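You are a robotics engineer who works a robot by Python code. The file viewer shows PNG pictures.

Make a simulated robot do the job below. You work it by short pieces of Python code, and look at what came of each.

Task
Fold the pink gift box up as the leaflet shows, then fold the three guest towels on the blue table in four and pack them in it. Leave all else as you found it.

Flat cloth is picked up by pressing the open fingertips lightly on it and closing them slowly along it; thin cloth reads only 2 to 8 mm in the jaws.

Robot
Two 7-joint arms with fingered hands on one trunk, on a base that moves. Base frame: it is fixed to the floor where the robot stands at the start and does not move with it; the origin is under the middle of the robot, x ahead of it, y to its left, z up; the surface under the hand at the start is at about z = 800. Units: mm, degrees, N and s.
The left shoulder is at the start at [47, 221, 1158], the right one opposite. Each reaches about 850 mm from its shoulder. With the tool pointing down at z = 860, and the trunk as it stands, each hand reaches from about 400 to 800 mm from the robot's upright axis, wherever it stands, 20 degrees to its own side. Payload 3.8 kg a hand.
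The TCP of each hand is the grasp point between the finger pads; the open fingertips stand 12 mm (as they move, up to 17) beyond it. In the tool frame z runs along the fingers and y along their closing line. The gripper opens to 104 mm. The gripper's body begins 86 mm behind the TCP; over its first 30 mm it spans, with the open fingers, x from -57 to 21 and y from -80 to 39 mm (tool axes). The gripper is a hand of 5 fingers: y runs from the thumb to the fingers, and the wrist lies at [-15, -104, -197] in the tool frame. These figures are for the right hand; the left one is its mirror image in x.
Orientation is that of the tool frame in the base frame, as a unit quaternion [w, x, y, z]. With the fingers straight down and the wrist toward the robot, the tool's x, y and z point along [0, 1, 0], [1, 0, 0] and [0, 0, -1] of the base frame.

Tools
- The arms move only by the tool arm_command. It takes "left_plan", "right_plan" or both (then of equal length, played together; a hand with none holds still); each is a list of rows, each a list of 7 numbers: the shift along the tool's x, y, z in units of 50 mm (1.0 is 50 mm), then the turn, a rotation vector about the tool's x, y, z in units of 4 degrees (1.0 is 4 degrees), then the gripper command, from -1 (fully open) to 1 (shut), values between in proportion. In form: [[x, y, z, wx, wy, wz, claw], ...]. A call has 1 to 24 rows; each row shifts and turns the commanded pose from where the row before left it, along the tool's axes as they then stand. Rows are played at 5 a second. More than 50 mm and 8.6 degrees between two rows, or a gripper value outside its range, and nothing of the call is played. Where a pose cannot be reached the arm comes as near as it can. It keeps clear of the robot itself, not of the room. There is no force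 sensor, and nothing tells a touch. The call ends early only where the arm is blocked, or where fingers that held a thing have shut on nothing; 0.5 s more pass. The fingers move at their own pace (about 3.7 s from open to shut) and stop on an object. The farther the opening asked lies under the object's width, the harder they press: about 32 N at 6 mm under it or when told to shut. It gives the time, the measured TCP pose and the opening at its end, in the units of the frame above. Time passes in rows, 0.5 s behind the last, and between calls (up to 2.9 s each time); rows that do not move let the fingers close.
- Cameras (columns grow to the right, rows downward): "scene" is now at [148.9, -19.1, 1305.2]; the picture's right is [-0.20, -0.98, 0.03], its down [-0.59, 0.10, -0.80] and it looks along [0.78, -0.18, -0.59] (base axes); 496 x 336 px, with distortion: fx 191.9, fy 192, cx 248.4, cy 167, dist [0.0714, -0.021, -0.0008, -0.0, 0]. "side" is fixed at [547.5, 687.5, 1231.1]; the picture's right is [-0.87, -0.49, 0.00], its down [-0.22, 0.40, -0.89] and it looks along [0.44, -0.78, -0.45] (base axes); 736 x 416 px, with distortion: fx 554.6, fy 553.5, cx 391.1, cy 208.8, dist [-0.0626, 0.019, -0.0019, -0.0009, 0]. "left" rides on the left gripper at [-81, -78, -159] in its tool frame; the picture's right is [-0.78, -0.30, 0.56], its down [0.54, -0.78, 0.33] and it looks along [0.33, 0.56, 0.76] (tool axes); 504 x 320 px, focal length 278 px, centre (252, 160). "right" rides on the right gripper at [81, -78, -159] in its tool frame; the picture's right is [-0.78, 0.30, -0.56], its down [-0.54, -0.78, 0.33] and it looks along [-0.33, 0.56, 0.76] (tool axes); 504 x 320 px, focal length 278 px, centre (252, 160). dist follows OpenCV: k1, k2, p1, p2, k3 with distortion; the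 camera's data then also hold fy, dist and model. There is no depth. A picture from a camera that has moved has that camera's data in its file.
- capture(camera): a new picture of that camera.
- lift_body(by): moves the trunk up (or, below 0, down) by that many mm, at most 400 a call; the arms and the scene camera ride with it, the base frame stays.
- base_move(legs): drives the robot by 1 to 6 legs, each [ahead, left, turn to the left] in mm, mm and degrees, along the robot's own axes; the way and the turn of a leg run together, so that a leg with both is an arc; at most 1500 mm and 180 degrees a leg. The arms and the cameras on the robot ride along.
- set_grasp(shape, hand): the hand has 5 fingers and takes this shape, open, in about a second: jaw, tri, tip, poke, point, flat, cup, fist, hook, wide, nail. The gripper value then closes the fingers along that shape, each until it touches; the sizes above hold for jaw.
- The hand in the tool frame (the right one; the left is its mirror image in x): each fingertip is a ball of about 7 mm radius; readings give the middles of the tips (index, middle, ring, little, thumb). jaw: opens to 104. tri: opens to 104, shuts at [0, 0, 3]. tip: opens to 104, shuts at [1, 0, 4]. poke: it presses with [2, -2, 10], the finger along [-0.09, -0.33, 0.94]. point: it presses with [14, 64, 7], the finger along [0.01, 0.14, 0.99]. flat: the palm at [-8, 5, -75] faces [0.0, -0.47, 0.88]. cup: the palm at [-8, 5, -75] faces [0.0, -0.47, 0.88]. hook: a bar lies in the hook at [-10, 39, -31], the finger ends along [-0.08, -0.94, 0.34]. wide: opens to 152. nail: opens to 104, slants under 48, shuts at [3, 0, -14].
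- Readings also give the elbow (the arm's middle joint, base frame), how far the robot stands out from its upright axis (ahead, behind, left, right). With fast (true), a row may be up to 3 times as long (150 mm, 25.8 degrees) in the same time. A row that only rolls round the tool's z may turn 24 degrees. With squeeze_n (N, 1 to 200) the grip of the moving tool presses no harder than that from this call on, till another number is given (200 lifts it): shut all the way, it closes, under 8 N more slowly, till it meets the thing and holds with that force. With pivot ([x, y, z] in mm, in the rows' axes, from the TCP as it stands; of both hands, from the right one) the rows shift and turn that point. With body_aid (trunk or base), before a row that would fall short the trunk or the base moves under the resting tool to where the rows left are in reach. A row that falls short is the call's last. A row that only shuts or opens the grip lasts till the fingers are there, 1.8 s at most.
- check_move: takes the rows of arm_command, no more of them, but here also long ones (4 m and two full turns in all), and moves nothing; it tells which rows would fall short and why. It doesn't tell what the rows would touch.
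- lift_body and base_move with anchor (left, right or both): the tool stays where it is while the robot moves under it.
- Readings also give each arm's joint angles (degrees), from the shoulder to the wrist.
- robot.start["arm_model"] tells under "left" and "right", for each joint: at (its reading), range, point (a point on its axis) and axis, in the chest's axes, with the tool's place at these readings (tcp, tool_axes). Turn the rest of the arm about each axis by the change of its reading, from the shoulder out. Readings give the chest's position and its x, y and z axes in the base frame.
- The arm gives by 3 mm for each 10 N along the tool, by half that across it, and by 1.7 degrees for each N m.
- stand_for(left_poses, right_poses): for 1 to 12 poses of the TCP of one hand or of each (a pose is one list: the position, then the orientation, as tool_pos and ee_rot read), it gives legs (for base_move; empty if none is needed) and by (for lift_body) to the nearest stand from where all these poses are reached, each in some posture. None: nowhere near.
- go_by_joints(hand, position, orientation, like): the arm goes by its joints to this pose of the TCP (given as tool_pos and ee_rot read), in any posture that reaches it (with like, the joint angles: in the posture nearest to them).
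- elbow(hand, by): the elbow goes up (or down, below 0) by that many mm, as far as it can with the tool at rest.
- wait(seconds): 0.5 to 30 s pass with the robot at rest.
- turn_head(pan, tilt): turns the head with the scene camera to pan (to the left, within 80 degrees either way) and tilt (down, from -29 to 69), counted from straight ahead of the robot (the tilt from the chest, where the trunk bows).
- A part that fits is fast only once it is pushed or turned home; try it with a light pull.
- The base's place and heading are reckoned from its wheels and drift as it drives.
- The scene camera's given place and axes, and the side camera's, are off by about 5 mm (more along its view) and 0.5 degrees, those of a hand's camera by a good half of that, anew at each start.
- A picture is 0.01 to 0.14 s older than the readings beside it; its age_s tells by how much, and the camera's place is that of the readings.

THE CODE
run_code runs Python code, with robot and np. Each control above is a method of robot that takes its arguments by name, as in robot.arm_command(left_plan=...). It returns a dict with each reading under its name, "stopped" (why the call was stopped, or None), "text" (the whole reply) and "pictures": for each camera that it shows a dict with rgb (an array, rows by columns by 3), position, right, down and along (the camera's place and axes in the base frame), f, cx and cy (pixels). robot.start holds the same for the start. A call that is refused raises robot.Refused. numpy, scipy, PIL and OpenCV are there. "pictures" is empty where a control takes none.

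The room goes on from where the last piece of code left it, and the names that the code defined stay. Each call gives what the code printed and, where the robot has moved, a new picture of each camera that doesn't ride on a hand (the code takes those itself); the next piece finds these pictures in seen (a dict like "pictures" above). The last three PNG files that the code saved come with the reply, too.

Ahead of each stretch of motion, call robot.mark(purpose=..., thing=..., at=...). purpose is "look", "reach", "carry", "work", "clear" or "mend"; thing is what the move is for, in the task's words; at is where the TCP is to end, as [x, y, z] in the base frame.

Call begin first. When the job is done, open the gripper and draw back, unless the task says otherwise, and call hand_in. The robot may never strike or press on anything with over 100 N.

Request:
begin()

```text
The code runs in /workdir/runs/start0.
clock: 0.0
left_tool_pos: [443.4, 226.6, 965.5]
left_ee_rot: [0.001, 0.704, 0.71, 0.0]
left_width: 103.7
left_shape: jaw
left_fingertips: [[-6.0, 58.2, 2.4], [11.8, 58.7, 3.7], [28.2, 60.0, 0.2], [42.7, 57.1, -19.9], [-0.4, -59.3, 2.1]]
left_joint angles: [26.5, 44.2, -10.0, 135.4, 37.4, -101.1, 36.9]
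left_elbow: [144.1, 420.9, 966.9]
right_tool_pos: [483.8, -158.9, 1015.6]
right_ee_rot: [0.001, 0.709, 0.705, 0.0]
right_width: 103.7
right_shape: jaw
right_fingertips: [[6.2, 57.9, 2.4], [-10.7, 58.9, 4.6], [-27.9, 59.3, -0.3], [-42.8, 56.6, -19.0], [0.4, -59.2, 1.8]]
right_joint angles: [67.0, 50.4, -46.9, 125.1, 50.4, -97.6, 56.3]
right_elbow: [232.0, -432.0, 1073.2]
trunk travel left (down, up): [-236.0, 221.0]
robot x, y, heading: [-0.0, -2.2, 0.3]
stands out: [560.0, 320.0, 500.0, 510.0]
chest position: [7.4, 0.0, 1163.2]
chest axes: [[0.9917, 0.0, -0.1288], [0.0, 1.0, 0.0], [0.1288, 0.0, 0.9917]]
head pan, tilt: [-11.8, 29.2]
at 0 s; pictures: scene, side
```

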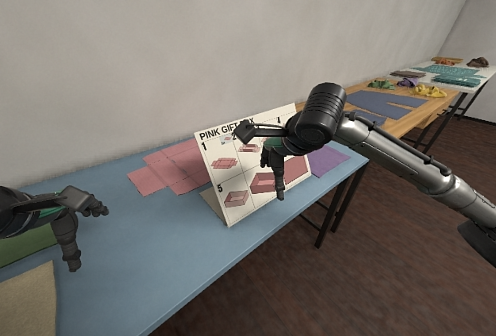

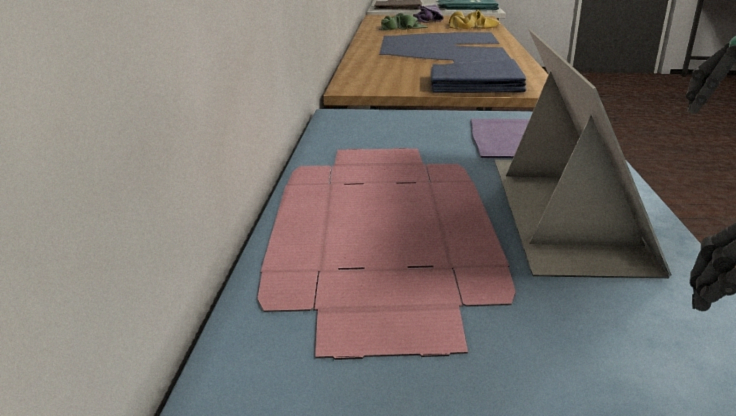

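```python
from PIL import Image
import cv2, json
print(robot.start.keys())
print(robot.start['arm_model'])
def cap(c):
    r=robot.capture(camera=c); return r['pictures'][c]
def sv(p,name,s=2,crop=None):
    im=p['rgb'] if isinstance(p,dict) else p
    if crop: im=im[crop[1]:crop[3],crop[0]:crop[2]]
    im=cv2.resize(np.ascontiguousarray(im),None,fx=s,fy=s,interpolation=cv2.INTER_CUBIC)
    Image.fromarray(im).save(name)
P={c:cap(c) for c in ['scene','side','left','right']}
for c in P: print(c,{k:v for k,v in P[c].items() if k!='rgb'})
sv(P['scene'],'scene.png',3); sv(P['left'],'left.png',2); sv(P['right'],'right.png',2)
```

```text
dict_keys(['stopped', 'text', 'clock', 'left_tool_pos', 'left_ee_rot', 'left_width', 'left_shape', 'left_fingertips', 'left_joint angles', 'left_elbow', 'right_tool_pos', 'right_ee_rot', 'right_width', 'right_shape', 'right_fingertips', 'right_joint angles', 'right_elbow', 'trunk travel left (down, up)', 'robot x, y, heading', 'stands out', 'chest position', 'chest axes', 'head pan, tilt', 'pictures', 'arm_model'])
{'left': {'at': [26.45, 44.19, -10.03, 135.43, 37.36, -101.1, 36.9], 'range': [[-66.0, 170.0], [-23.0, 147.0], [-147.0, 147.0], [2.0, 144.0], [-164.0, 164.0], [-115.0, 115.0], [-172.0, 172.0]], 'point': [[39.7, 152.1, 0.2], [39.7, 221.1, 0.2], [67.7, 282.1, -56.0], [160.7, 420.9, -177.5], [232.1, 371.5, -111.5], [327.7, 241.2, 42.2], [366.3, 241.4, 3.0]], 'axis': [[0.0, -1.0, 0.0], [0.8952, 0.0, 0.4456], [-0.3195, -0.697, 0.6419], [0.15, -0.7061, -0.6921], [-0.429, 0.5842, -0.689], [-0.4213, -0.8041, -0.4195], [-0.7015, -0.0042, 0.7127]], 'slides': [False, False, False, False, False, False, False], 'tcp': [457.3, 226.8, -139.6], 'tool_axes': [[-0.0082, 1.0, -0.0022], [0.9913, 0.0085, 0.1313], [0.1313, -0.0011, -0.9913]]}, 'right':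 {'at': [66.95, 50.4, -46.87, 125.13, 50.4, -97.57, 56.26], 'range': [[-66.0, 170.0], [-23.0, 147.0], [-147.0, 147.0], [2.0, 144.0], [-164.0, 164.0], [-115.0, 115.0], [-172.0, 172.0]], 'point': [[39.7, -152.1, 0.2], [39.7, -221.1, 0.2], [91.1, -288.6, -21.6], [234.2, -432.4, -60.5], [293.7, -356.6, -9.4], [361.6, -172.9, 97.3], [400.2, -173.2, 58.0]], 'axis': [[0.0, -1.0, 0.0], [-0.3913, 0.0, -0.9203], [0.5866, -0.7705, -0.2494], [-0.1993, -0.4358, 0.8777], [0.3044, 0.8238, 0.4782], [0.5906, -0.5571, 0.5838], [0.7007, -0.0048, -0.7135]], 'slides': [False, False, False, False, False, False, False], 'tcp': [490.9, -158.9, -84.7], 'tool_axes': [[0.0048, 1.0, -0.002], [0.9915, -0.0045, 0.1302], [0.1302, -0.0026, -0.9915]]}}
scene {'position': array([ 148.9,  -19.1, 1305.2]), 'right': array([-0.202 , -0.979 ,  0.0262]), 'down': array([-0.5866,  0.0995, -0.8038]), 'along': array([ 0.7843, -0.1778, -0.5943]), 'f': 191.9, 'cx': 248.4, 'cy': 167.0, 'fy': 192.0, 'dist': array([ 0.0714, -0.021 , -0.0008, -0.    ,  0.    ]), 'model': 'radial', 'age_s': 0.114}
side {'position': array([ 547.5,  687.5, 1231.1]), 'right': array([-0.8726, -0.4884,  0.    ]), 'down': array([-0.2215,  0.3957, -0.8913]), 'along': array([ 0.4353, -0.7777, -0.4534]), 'f': 554.6, 'cx': 391.1, 'cy': 208.8, 'fy': 553.5, 'dist': array([-0.0626,  0.019 , -0.0019, -0.0009,  0.    ]), 'model': 'radial', 'age_s': 0.092}
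left {'position': array([ 365.1,  146.5, 1124.2]), 'right': array([-0.2879, -0.7797, -0.556 ]), 'down': array([-0.7805,  0.5275, -0.3356]), 'along': array([ 0.5549,  0.3373, -0.7604]), 'f': 278.0, 'cx': 252.0, 'cy': 160.0, 'age_s': 0.119}
right {'position': array([ 405.5,  -76.1, 1175. ]), 'right': array([ 0.292 , -0.7755,  0.5599]), 'down': array([-0.7786, -0.5327, -0.3317]), 'along': array([ 0.5554, -0.339 , -0.7594]), 'f': 278.0, 'cx': 252.0, 'cy': 160.0, 'age_s': 0.095}
at 0 s; pictures: scene.png, left.png, right.png
```

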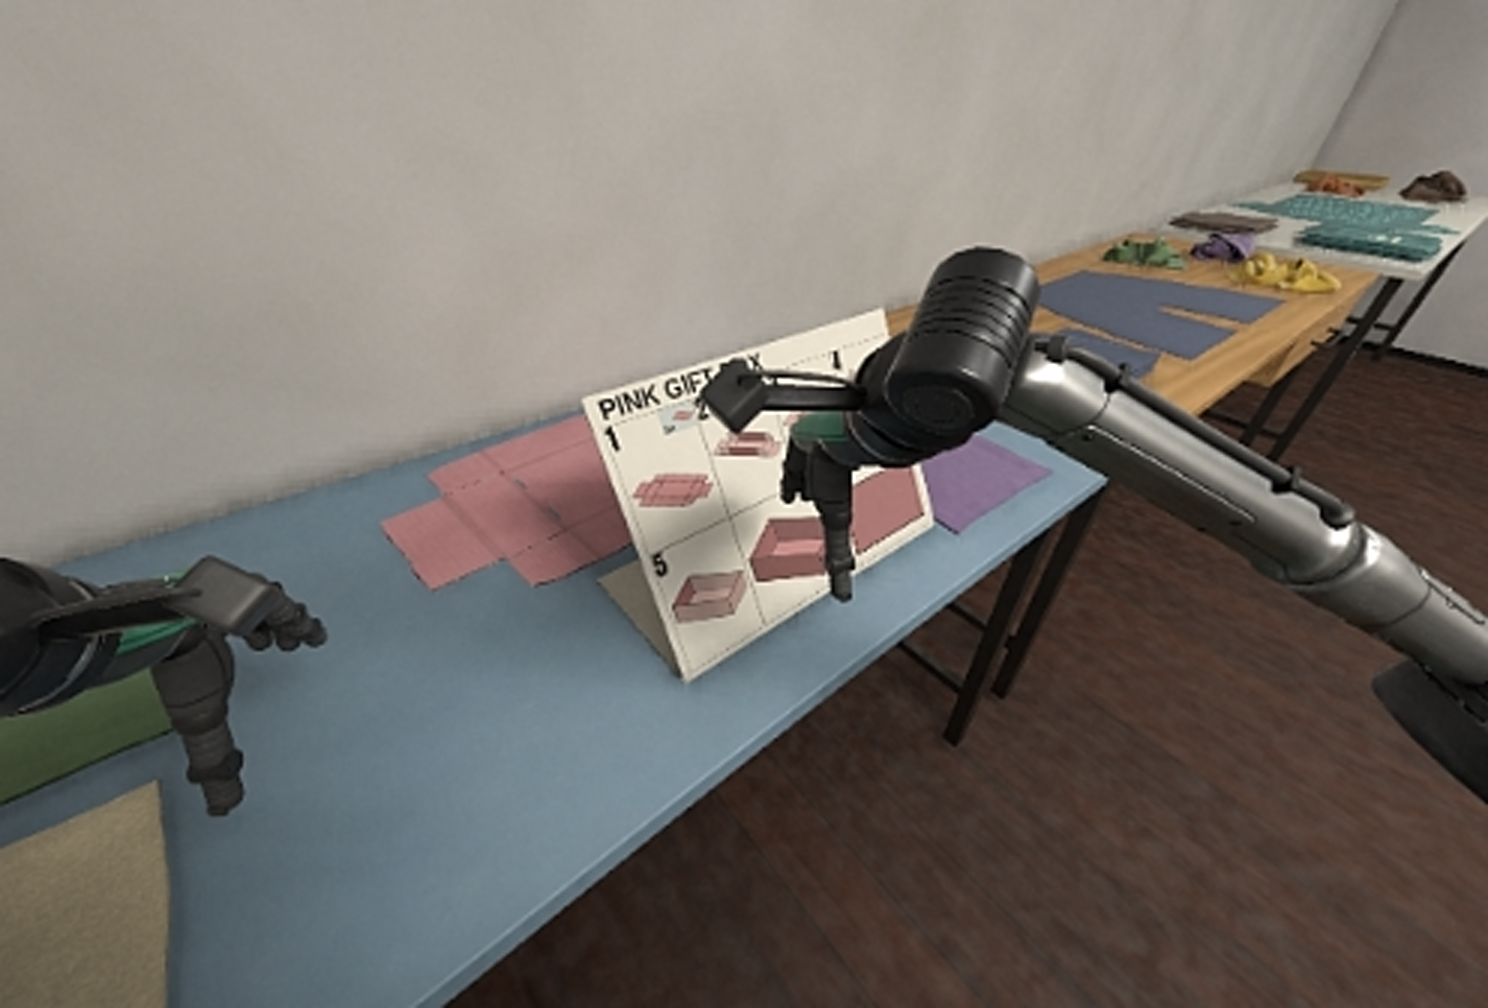

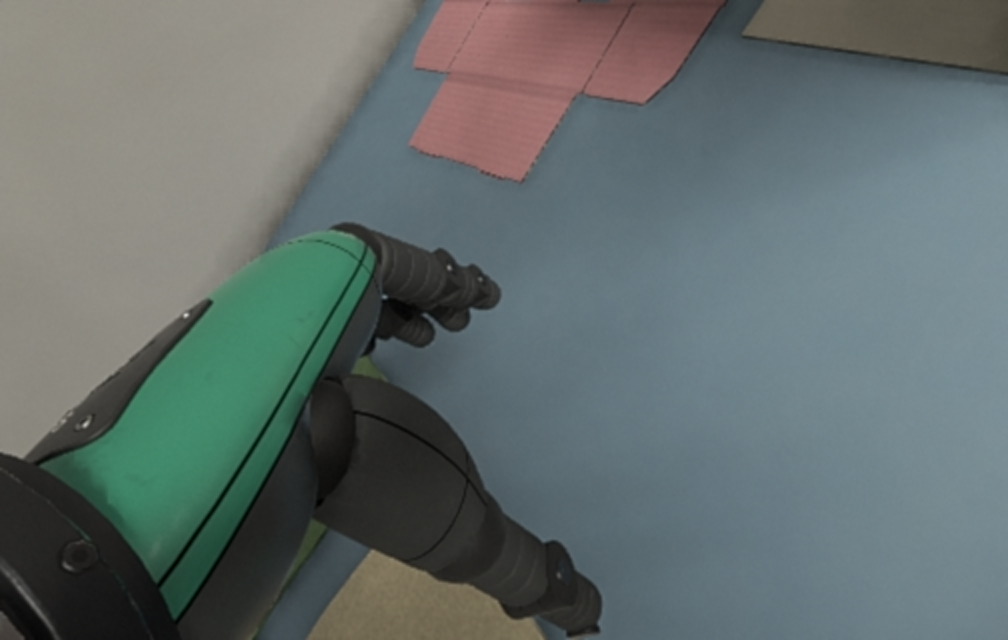

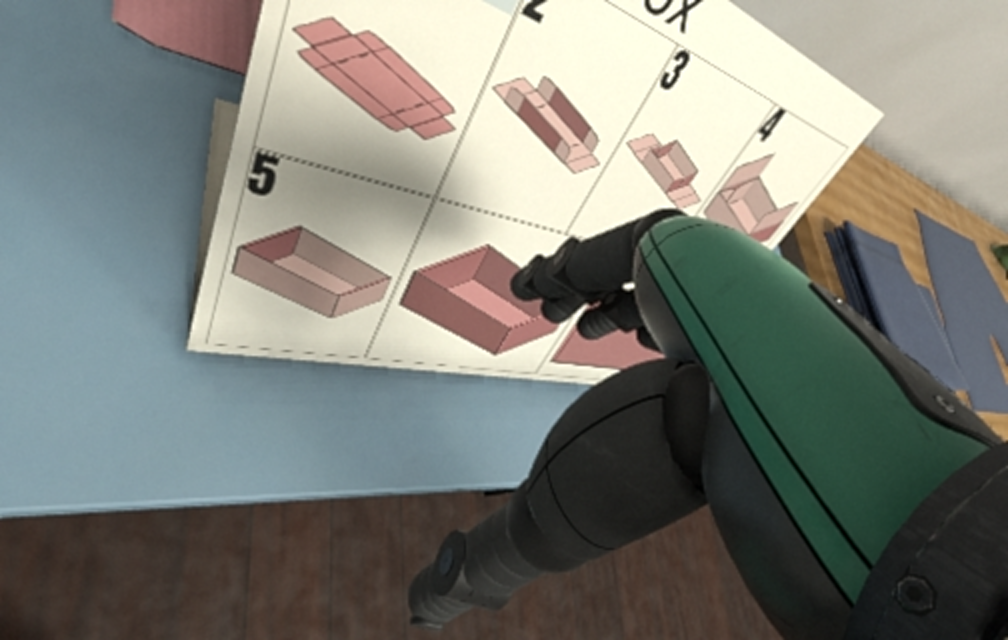

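```python
def K_of(p):
    return np.array([[p['f'],0,p['cx']],[0,p.get('fy',p['f']),p['cy']],[0,0,1.]]), np.array(p.get('dist',np.zeros(5)),float)
def Rc(p):
    R=np.array([p['right'],p['down'],p['along']],float)
    u,s,vt=np.linalg.svd(R); return u@vt
def ray(p,uv):
    K,d=K_of(p); uv=np.array(uv,float).reshape(-1,1,2)
    n=cv2.undistortPointsIter(uv,K,d,None,None,(cv2.TERM_CRITERIA_COUNT|cv2.TERM_CRITERIA_EPS,100,1e-9)).reshape(-1,2)
    v=np.c_[n,np.ones(len(n))]@Rc(p); return v/np.linalg.norm(v,axis=1)[:,None]
def hit(p,uv,z=800):
    v=ray(p,uv); o=np.array(p['position'],float); t=(z-o[2])/v[:,2]
    return (o+v*t[:,None]).squeeze()
def proj(p,X):
    X=np.array(X,float); sh=X.shape[:-1]; X=X.reshape(-1,3)
    c=(X-p['position'])@Rc(p).T; K,d=K_of(p)
    z=np.where(c[:,2]>1,c[:,2],np.nan)
    x=c[:,0]/z;y=c[:,1]/z;r2=x*x+y*y
    r2=np.where(r2>3.2,np.nan,r2)
    f=1+d[0]*r2+d[1]*r2**2+d[4]*r2**3
    xd=x*f+2*d[2]*x*y+d[3]*(r2+2*x*x); yd=y*f+d[2]*(r2+2*y*y)+2*d[3]*x*y
    return np.stack([K[0,0]*xd+K[0,2],K[1,1]*yd+K[1,2]],-1).reshape(sh+(2,))
def tri(obs):
    A=np.zeros((3,3));b=np.zeros(3);L=[]
    for p,uv in obs:
        v=ray(p,uv)[0];M=np.eye(3)-np.outer(v,v);A+=M;b+=M@p['position'];L.append((M,p['position']))
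    X=np.linalg.solve(A,b); return X,[round(float(np.linalg.norm(M@(X-o))),1) for M,o in L]
def warp(p,G):
    uv=np.nan_to_num(proj(p,G),nan=-100).astype(np.float32)
    return cv2.remap(np.ascontiguousarray(p['rgb']),uv[...,0],uv[...,1],cv2.INTER_CUBIC)
def ortho(p,x0,x1,y0,y1,z=800,s=1.0,grid=100):
    xs=np.arange(x1,x0,-1/s);ys=np.arange(y1,y0,-1/s)
    G=np.stack(list(np.meshgrid(xs,ys,indexing='ij'))+[np.full((len(xs),len(ys)),z)],-1)
    im=warp(p,G)
    if grid:
        for x in range(int(np.ceil(x0/grid)*grid),int(x1),grid):
            r=int((x1-x)*s);cv2.line(im,(0,r),(im.shape[1],r),(255,255,0),1);cv2.putText(im,str(x),(2,r-2),0,.4,(255,255,255),1)
        for y in range(int(np.ceil(y0/grid)*grid),int(y1),grid):
            c=int((y1-y)*s);cv2.line(im,(c,0),(c,im.shape[0]),(255,255,0),1);cv2.putText(im,str(y),(c+2,12),0,.4,(255,255,255),1)
    return im
Image.fromarray(ortho(P['scene'],0,1400,-800,800,s=.8)).save('o_scene.png')
Image.fromarray(ortho(P['side'],400,1300,-600,400,s=1.1)).save('o_side.png')
sv(P['side'],'side.png',4,(240,130,540,380))
```

```text
at 0 s; pictures: o_scene.png, o_side.png, side.png
```

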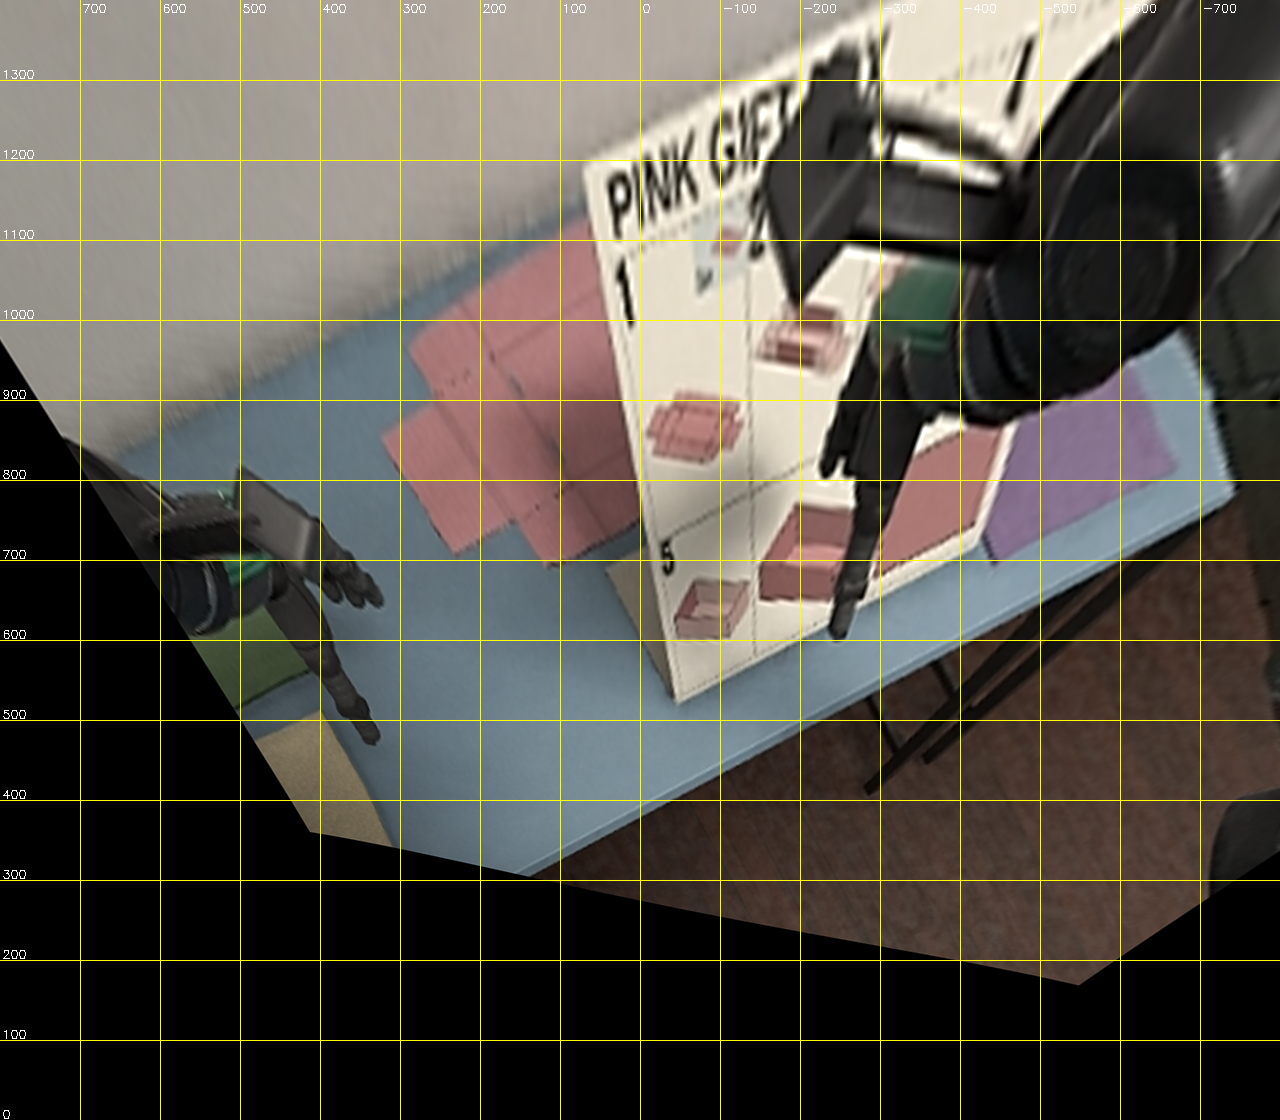

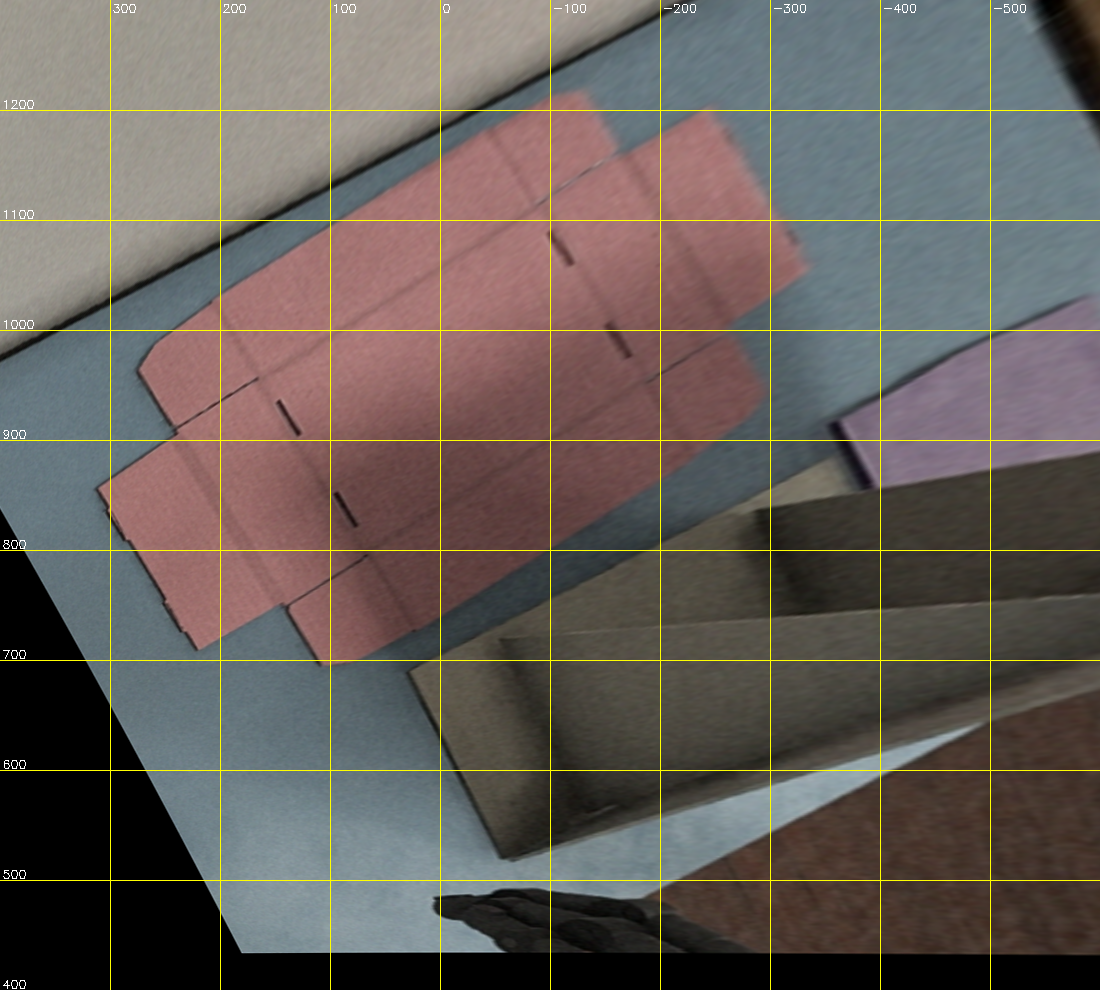

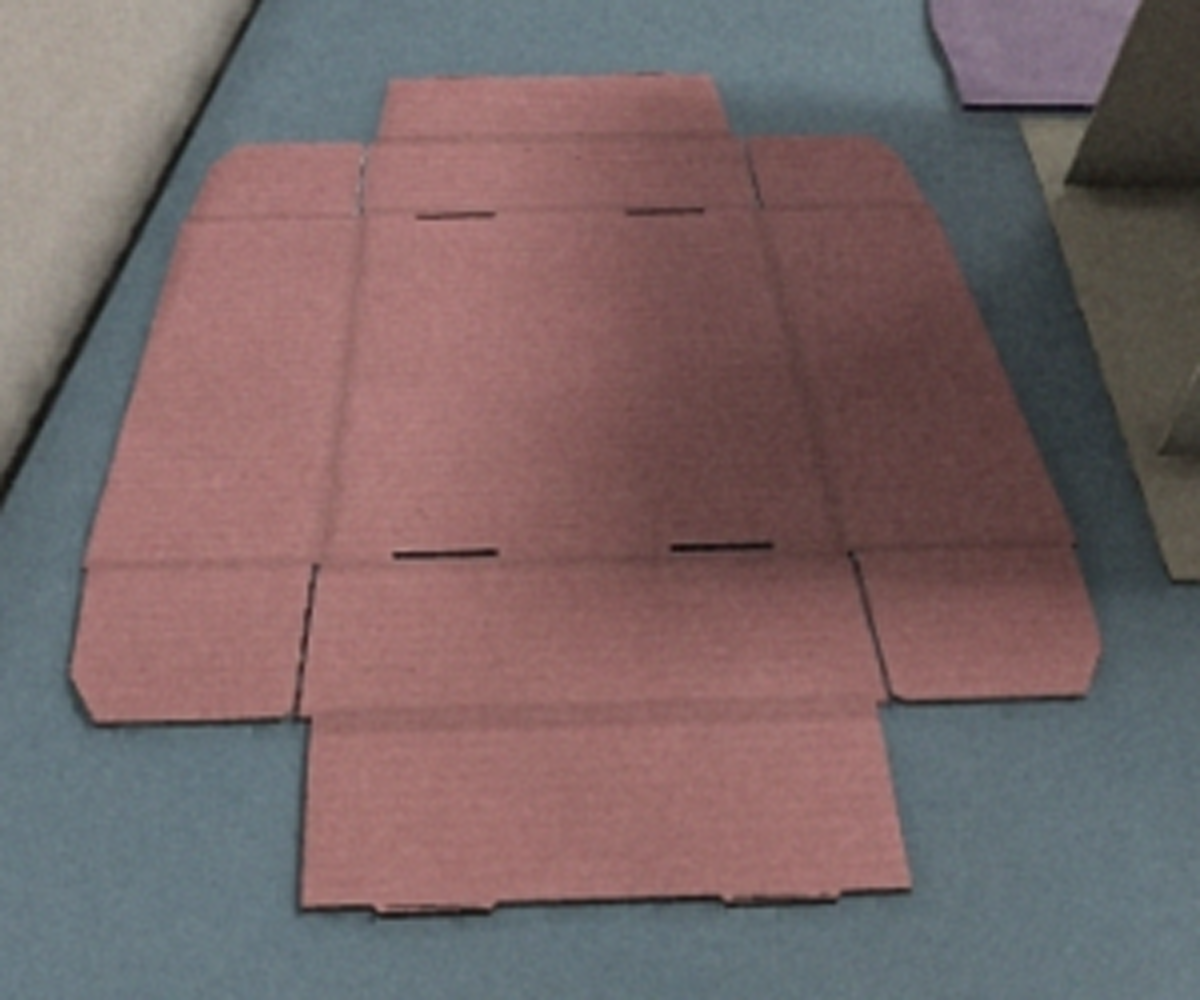

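```python
robot.mark(purpose="look",thing="guest towels on the blue table",at=[443,227,965])
r=robot.turn_head(pan=52,tilt=36); print(r['text'])
P['scene2']=cap('scene'); sv(P['scene2'],'scene.png',3)
Image.fromarray(ortho(P['scene2'],-300,1200,-200,1400,s=.8)).save('o_scene.png')
sv(P['right'],'right.png',5,(100,0,450,200))
```

```text
clock: 1.7
left_tool_pos: [443.4, 226.6, 965.5]
left_ee_rot: [0.001, 0.704, 0.71, 0.0]
left_width: 103.7
left_shape: jaw
left_fingertips: [[-6.0, 58.2, 2.4], [11.8, 58.7, 3.7], [28.2, 60.0, 0.2], [42.7, 57.1, -19.9], [-0.4, -59.3, 2.1]]
left_joint angles: [26.5, 44.2, -10.0, 135.4, 37.4, -101.1, 36.9]
left_elbow: [144.1, 420.9, 966.9]
right_tool_pos: [483.8, -158.9, 1015.6]
right_ee_rot: [0.001, 0.709, 0.705, 0.0]
right_width: 103.7
right_shape: jaw
right_fingertips: [[6.2, 57.9, 2.4], [-10.7, 58.9, 4.6], [-27.9, 59.3, -0.3], [-42.8, 56.6, -19.0], [0.4, -59.2, 1.8]]
right_joint angles: [67.0, 50.4, -46.9, 125.1, 50.4, -97.6, 56.3]
right_elbow: [232.0, -432.0, 1073.2]
trunk travel left (down, up): [-236.0, 221.0]
robot x, y, heading: [-0.0, -2.2, 0.3]
stands out: [560.0, 320.0, 500.0, 510.0]
chest position: [7.4, 0.0, 1163.2]
chest axes: [[0.9917, 0.0, -0.1288], [0.0, 1.0, 0.0], [0.1288, 0.0, 0.9917]]
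head pan, tilt: [51.9, 35.9]
at 2 s; pictures: scene, side, scene.png, o_scene.png, right.png
```

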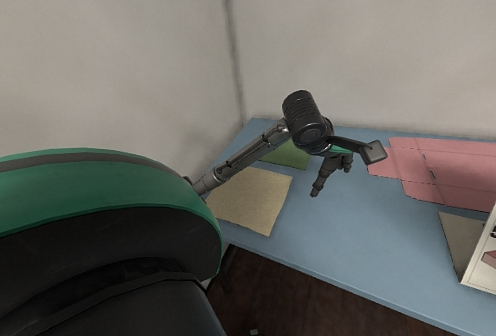

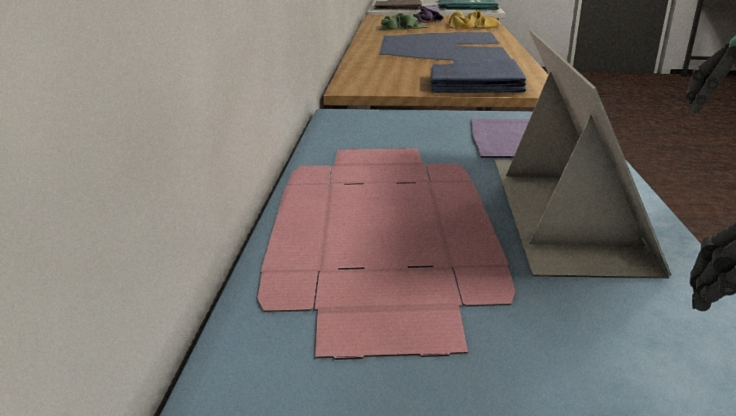

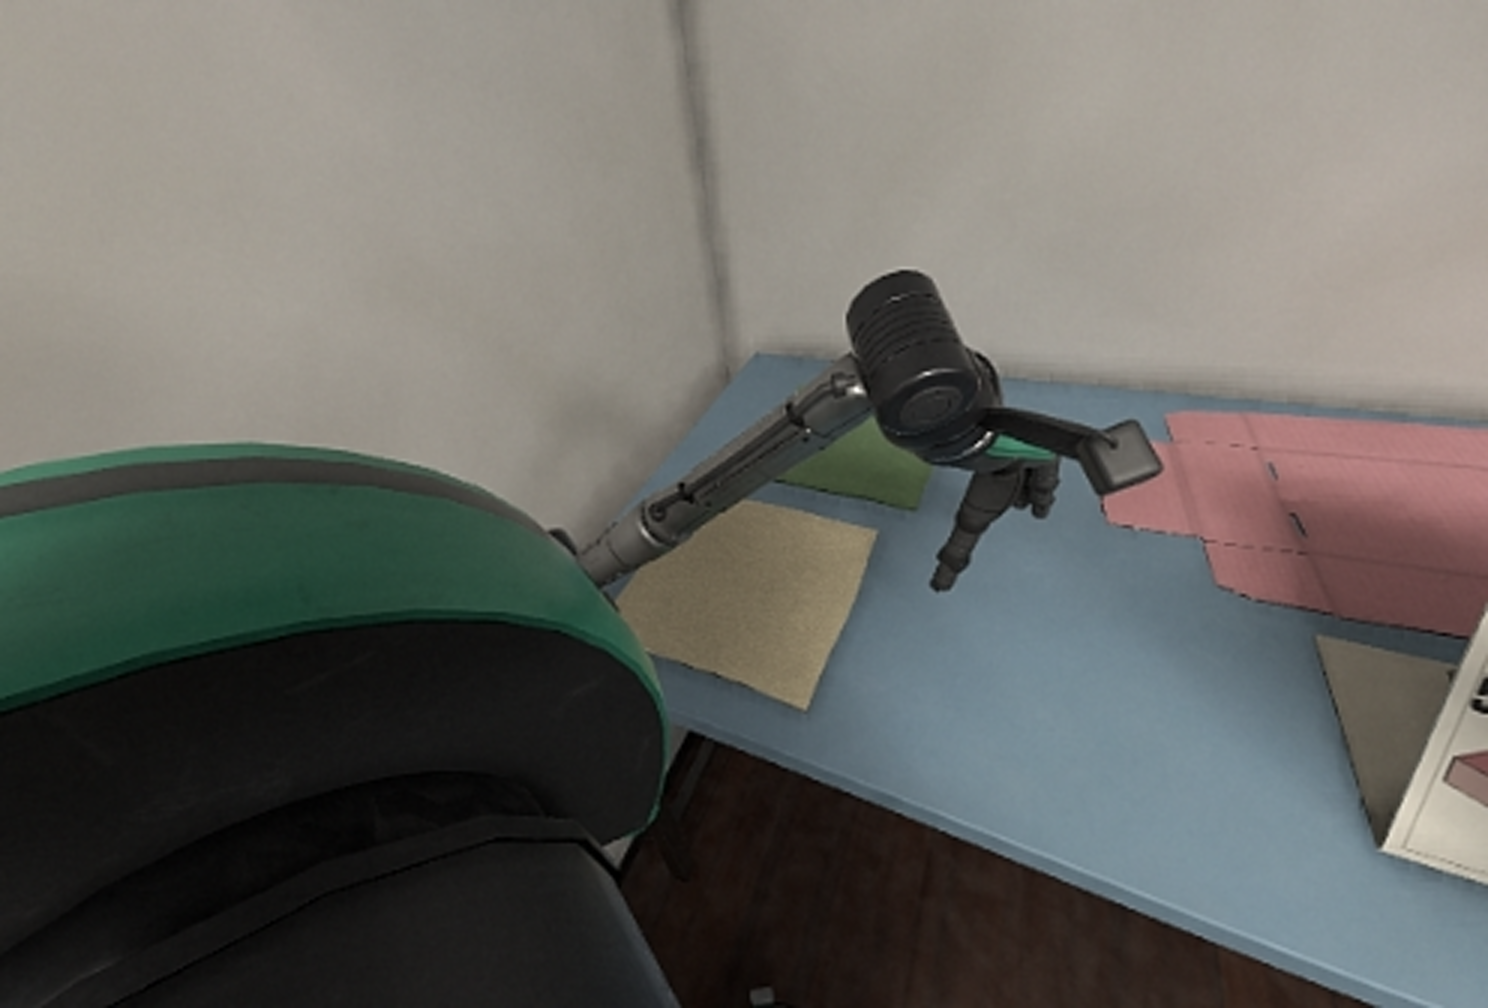

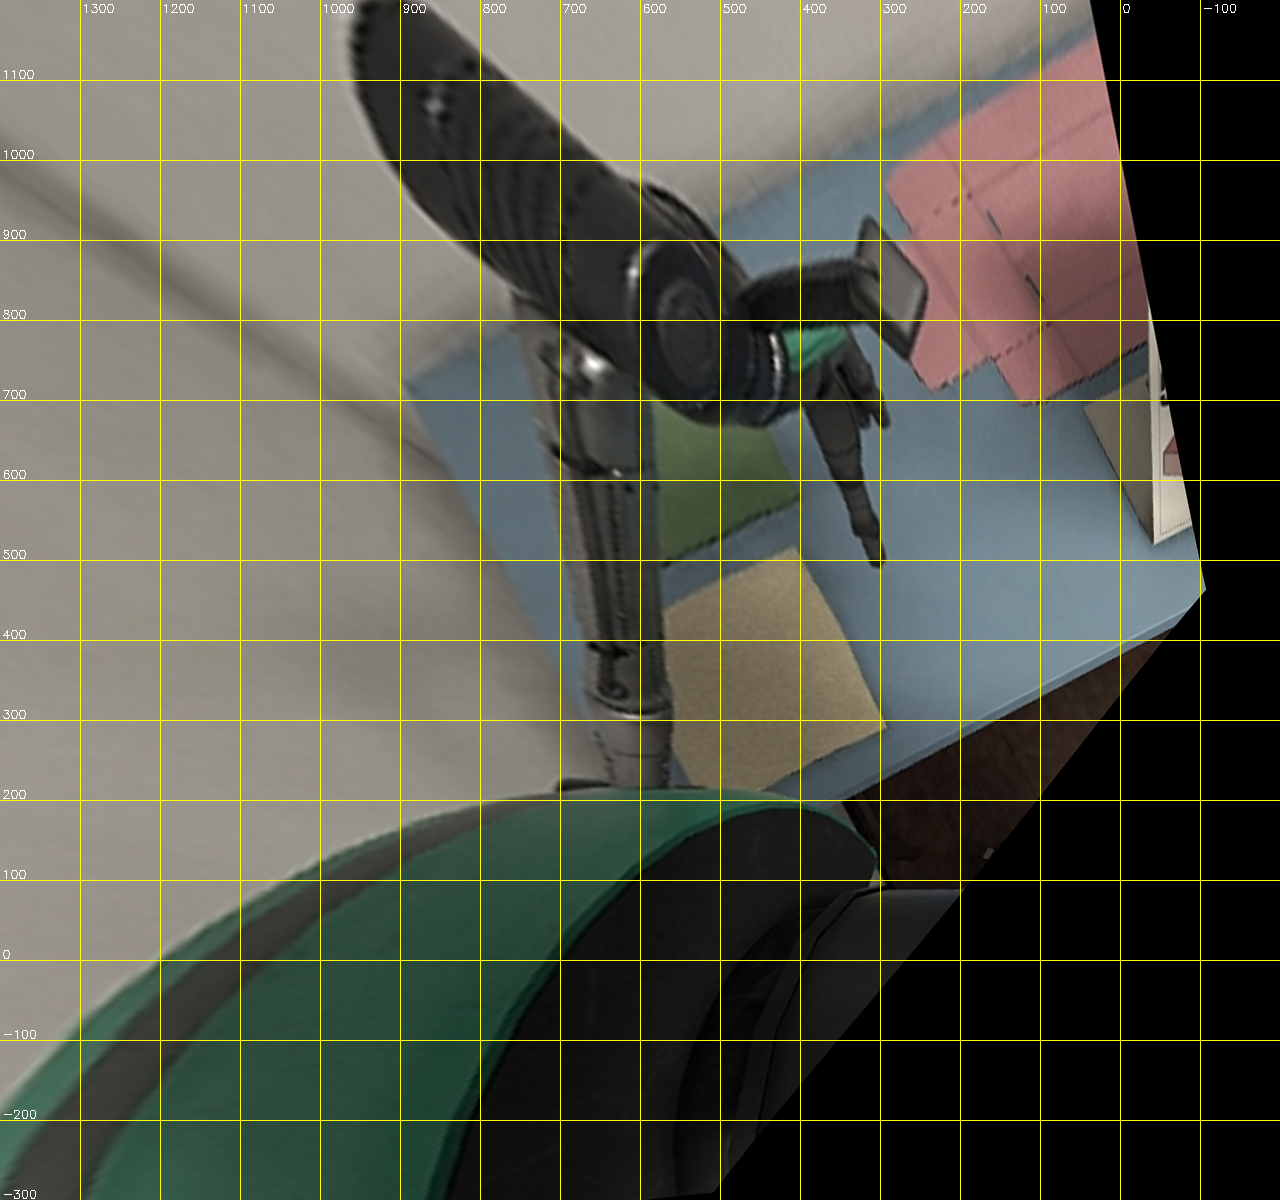

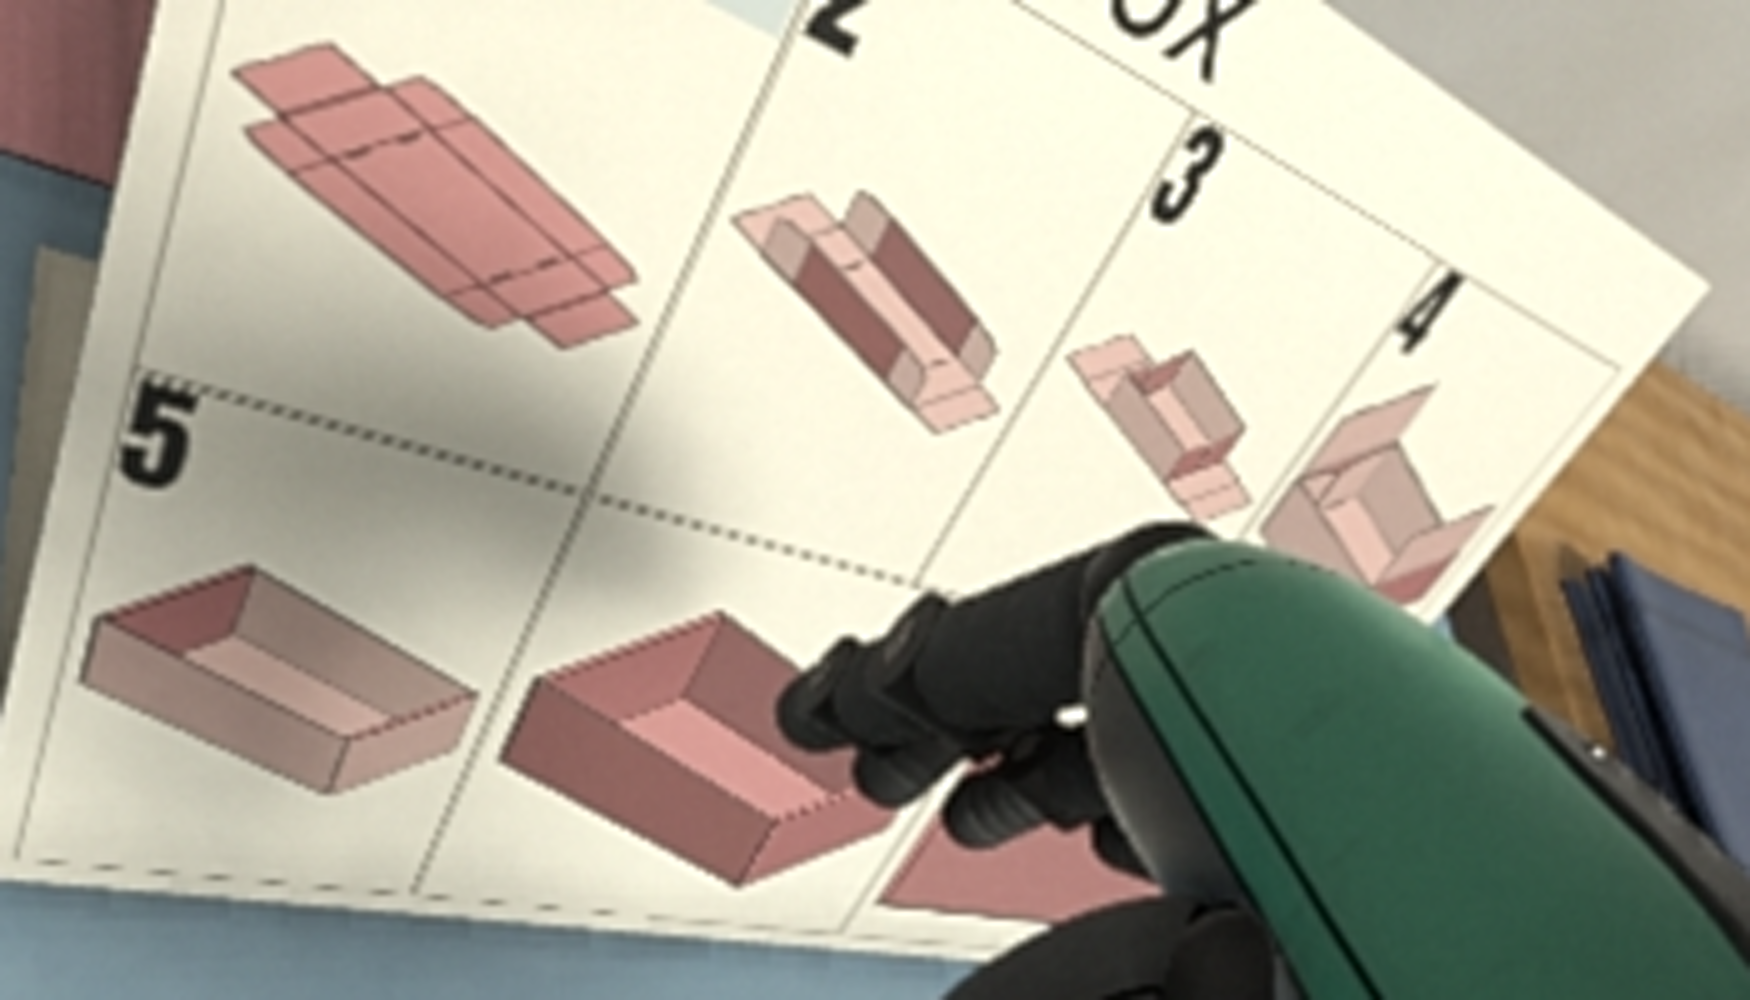

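```python
s1,s2,sd=P['scene'],P['scene2'],P['side']
def h(p,u,v,sc=1,off=(0,0),z=800): return hit(p,[((u+.5)/sc-.5+off[0],(v+.5)/sc-.5+off[1])],z)
# front edge
pts=np.array([h(s1,440,975,3),h(s1,800,715,3),h(s1,1105,480,3),h(s2,700,722,3),h(s2,1100,885,3)])
print(pts.round())
d=pts[2]-pts[3];print(np.degrees(np.arctan2(d[0],-d[1])))
b=np.array([h(sd,160,414),h(sd,316,110)]);print(b.round()); d=b[1]-b[0];print(np.degrees(np.arctan2(d[0],-d[1])))
# triangulate blank corners
o=(240,130)
def S(u,v): return ((u+.5)/4-.5+240,(v+.5)/4-.5+130)
def L2(u,v): return ((u+.5)/2-.5,(v+.5)/2-.5)
def S3(u,v): return ((u+.5)/3-.5,(v+.5)/3-.5)
print('flap near',tri([(sd,S(912,886)),(P['left'],L2(523,180)),(s1,S3(430,589))]))
print('flap far',tri([(sd,S(302,906)),(P['left'],L2(410,146)),(s1,S3(381,523))]))
print('ear near',tri([(sd,S(1086,693)),(P['left'],L2(643,103)),(s1,S3(530,586))]))
print('ear far',tri([(sd,S(95,721)),(P['left'],L2(413,67)),(s1,S3(428,476))]))
print('stand base back-left',tri([(sd,(532,275)),(P['left'],L2(743,36)),(s1,S3(597,578))]))
print('stand front-left',tri([(sd,(669,276)),(P['right'],L2(188,350)),(s1,S3(686,681))]))
print('stand top-left',tri([(sd,(595,88)),(s1,S3(583,396))]))
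print('stand top-right',tri([(sd,(531,32)),(P['right'],L2(884,116)),(s1,S3(884,309))]))
# averaged side picture
def capavg(c,n=6):
    ps=[cap(c) for i in range(n)]; p=dict(ps[-1]); p['rgb']=np.mean([q['rgb'] for q in ps],0).round().astype(np.uint8); return p
sd=P['side']=capavg('side')
sv(sd,'side.png',8,(250,250,400,370)); sv(sd,'side2.png',8,(400,100,560,220))
```

```text
[[ 322.  143.  800.]
 [ 463. -151.  800.]
 [ 778. -735.  800.]
 [ 210.  348.  800.]
 [ 357.   62.  800.]]
27.669653702269986
[[ 941.  458.  800.]
 [1417. -459.  800.]]
27.434024933301856
flap near (array([704.28268121, 229.06773405, 806.99484005]), [2.4, 1.2, 3.0])
flap far (array([848.29084839, 319.3306523 , 805.55730668]), [3.6, 0.5, 3.2])
ear near (array([690.03375504, 119.81414434, 806.93264563]), [3.0, 0.9, 3.5])
ear far (array([952.75371253, 284.44787684, 807.71070105]), [3.0, 0.2, 3.0])
stand base back-left (array([686.31948418,  42.79703962, 806.15202691]), [2.2, 1.5, 0.8])
stand front-left (array([520.2784633 , -48.73633545, 805.56093145]), [1.1, 3.4, 3.4])
stand top-left (array([ 648.45296114,   22.51766818, 1066.68520648]), [1.1, 1.1])
stand top-right (array([ 833.37806757, -348.03308537, 1067.37862831]), [3.6, 4.9, 3.3])
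at 2 s; pictures: side.png, side2.png
```

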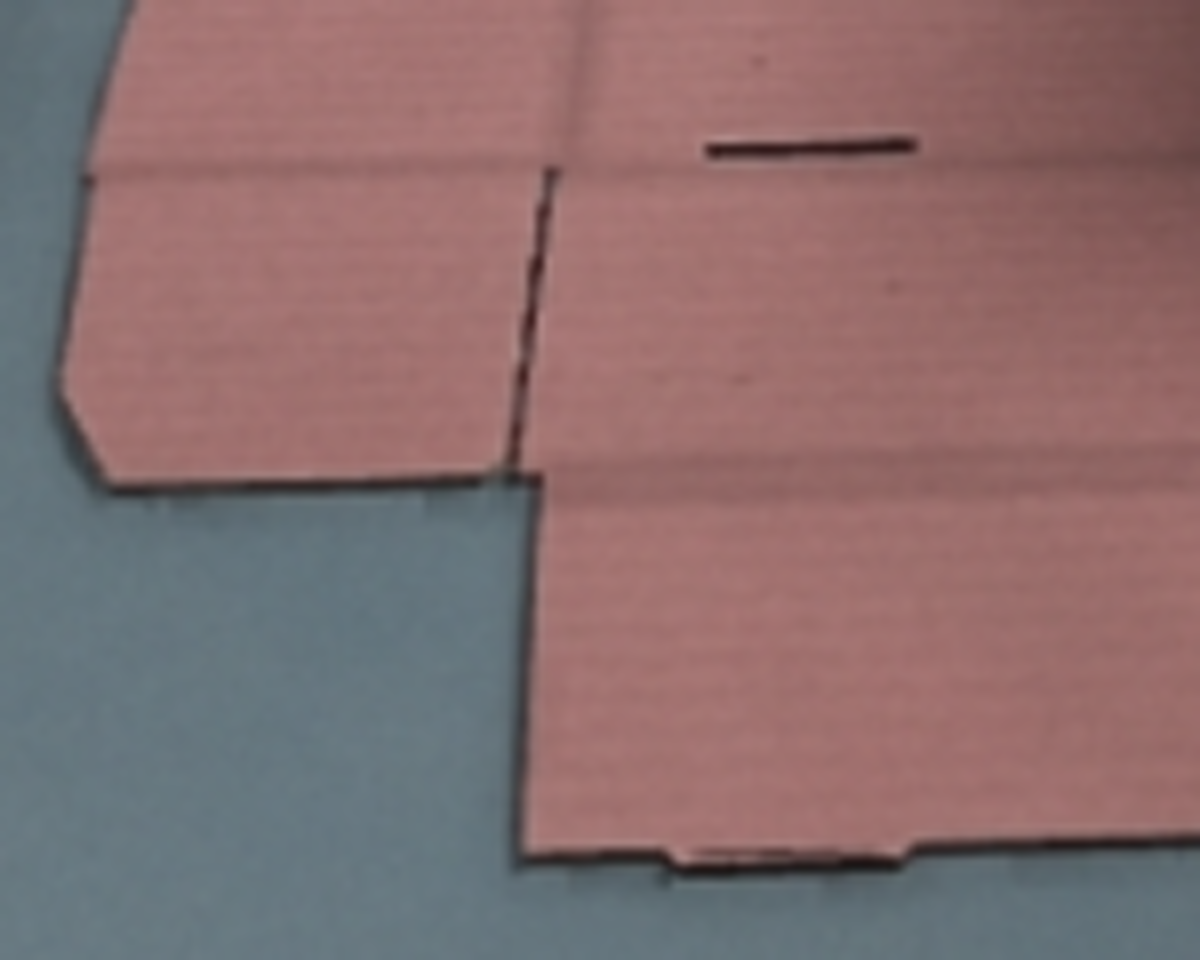

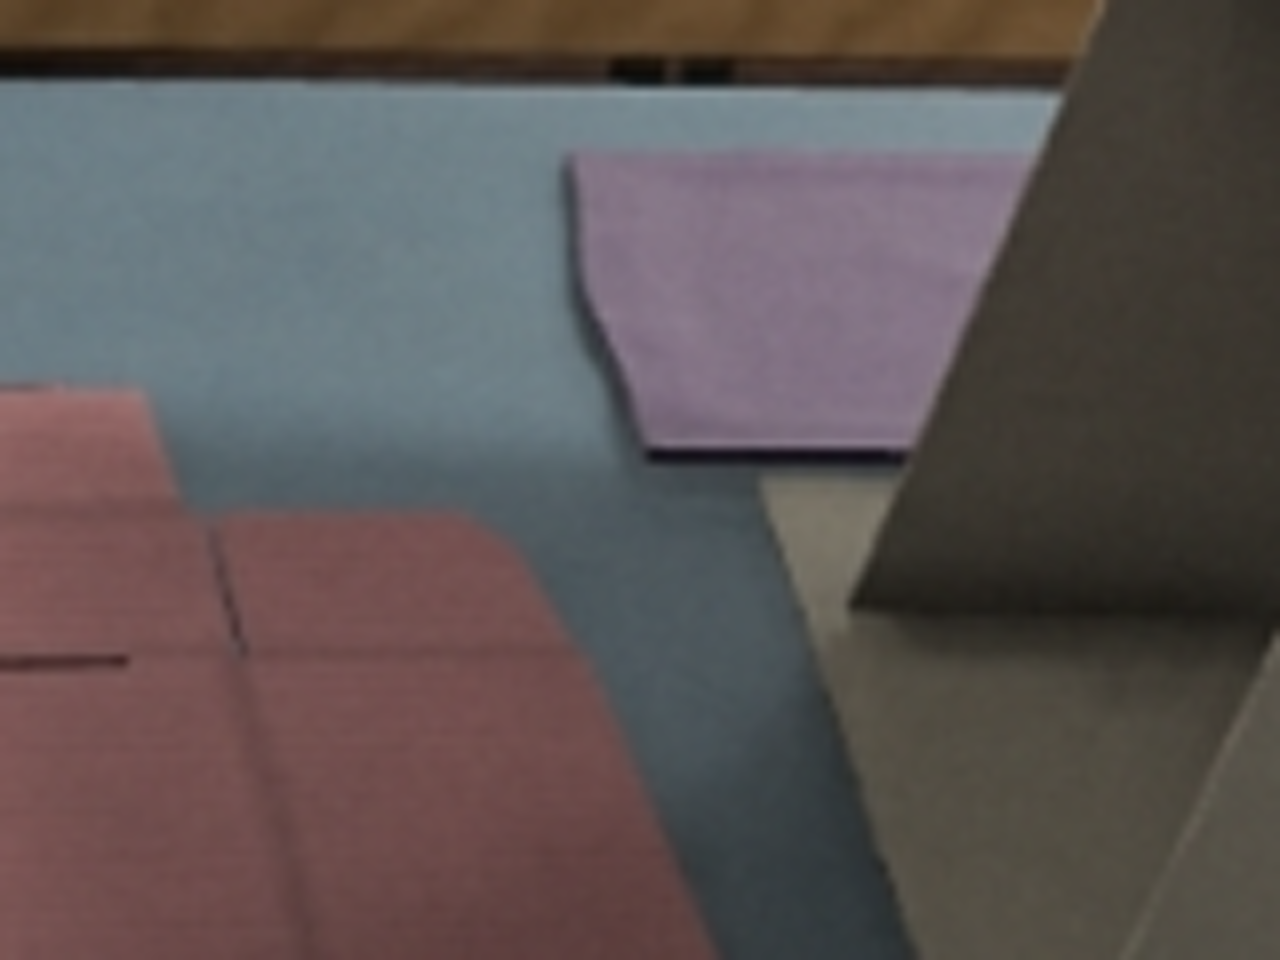

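```python
from scipy.spatial.transform import Rotation as Rot, Slerp
TH=27.5
RT=Rot.from_euler('z',TH,degrees=True).as_matrix()
def B(x): return np.array(x,float)@RT.T   # table -> base
def T(x): return np.array(x,float)@RT     # base -> table
def orthoT(p,u0,u1,v0,v1,z=802,s=1.0,grid=100,alpha=.45):
    us=np.arange(u1,u0,-1/s);vs=np.arange(v1,v0,-1/s)
    G=np.stack(list(np.meshgrid(us,vs,indexing='ij'))+[np.full((len(us),len(vs)),z)],-1)
    im=warp(p,B(G)); im0=im.copy()
    if grid:
        for x in range(int(np.ceil(u0/grid)*grid),int(u1),grid):
            r=int(round((u1-x)*s));cv2.line(im,(0,r),(im.shape[1],r),(255,255,0),1)
        for y in range(int(np.ceil(v0/grid)*grid),int(v1),grid):
            c=int(round((v1-y)*s));cv2.line(im,(c,0),(c,im.shape[0]),(255,255,0),1)
        im=cv2.addWeighted(im,alpha,im0,1-alpha,0)
        for x in range(int(np.ceil(u0/grid)*grid),int(u1),grid): cv2.putText(im,str(x),(2,int((u1-x)*s)-2),0,.4,(255,255,255),1)
        for y in range(int(np.ceil(v0/grid)*grid),int(v1),grid): cv2.putText(im,str(y),(int((v1-y)*s)+2,12),0,.4,(255,255,255),1)
    return im
def put(im,name): Image.fromarray(im).save(name)
a=orthoT(s2,200,1150,-1100,600,s=.9); b=orthoT(s1,200,1150,-1100,600,s=.9)
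m=(a.sum(2)>250*0)&(np.arange(a.shape[1])[None,:]<int(800*.9))
put(np.where(m[...,None],a,b),'o_scene.png')
put(orthoT(sd,600,1080,-830,-100,z=804,s=2,grid=50),'o_side.png')
c=dict(flapL_n=(912,886),flapL_f=(302,906),flapR_n=(712,74),flapR_f=(389,79),botL_n=(853,551),botL_f=(316,564),botR_n=(762,207),botR_f=(360,214),
 wallL_n=(1075,545),wallL_f=(85,567),wallR_n=(925,203),wallR_f=(187,218),earLn=(1086,693),earLf=(95,721),earLn0=(900,699),earLf0=(285,718),spLn=(878,704),spLf=(312,716),
 sl1=(393,555),sl2=(497,552),sl3=(670,548),sl4=(773,545),tab1=(378,912),tab2=(492,909),tab3=(727,903),tab4=(837,899))
for k,v in c.items(): print(k,T(hit(sd,[S(*v)],804)).round(1))
print(T([[648,22,1067],[833,-348,1067],[520,-49,805],[686,43,805]]).round())
print('side cam',T(sd['position']))
print('wall corner',T(h(s2,735,385,3)),T(h(s2,757,353,3)))
```

```text
flapL_n [ 731.  -128.4  804. ]
flapL_f [ 902.4 -115.   804. ]
flapR_n [ 779.9 -774.1  804. ]
flapR_f [ 953.8 -761.2  804. ]
botL_n [ 736.  -302.5  804. ]
botL_f [ 923.8 -288.5  804. ]
botR_n [ 758.6 -598.3  804. ]
botR_f [ 946.6 -584.6  804. ]
wallL_n [ 657.  -308.3  804. ]
wallL_f [1004.1 -283.7  804. ]
wallR_n [ 681.2 -605.4  804. ]
wallR_f [1026.8 -577.7  804. ]
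earLn [ 667.1 -220.9  804. ]
earLf [ 980.1 -196.9  804. ]
earLn0 [ 726.9 -216.4  804. ]
earLf0 [ 920.7 -200.7  804. ]
spLn [ 734.1 -213.6  804. ]
spLf [ 912.4 -202.   804. ]
sl1 [ 897.6 -295.1  804. ]
sl2 [ 861.2 -298.2  804. ]
sl3 [ 800.5 -302.6  804. ]
sl4 [ 764.1 -305.6  804. ]
tab1 [ 880.9 -113.4  804. ]
tab2 [ 849.2 -115.7  804. ]
tab3 [ 783.6 -120.1  804. ]
tab4 [ 752.6 -122.5  804. ]
[[ 585. -280. 1067.]
 [ 578. -693. 1067.]
 [ 439. -284.  805.]
 [ 628. -279.  805.]]
side cam [ 803.09060276  357.01258206 1231.1       ]
wall corner [930.21326036 448.08029755 800.        ] [1051.37406435  458.1722286   800.        ]
at 2 s; pictures: o_scene.png, o_side.png
```

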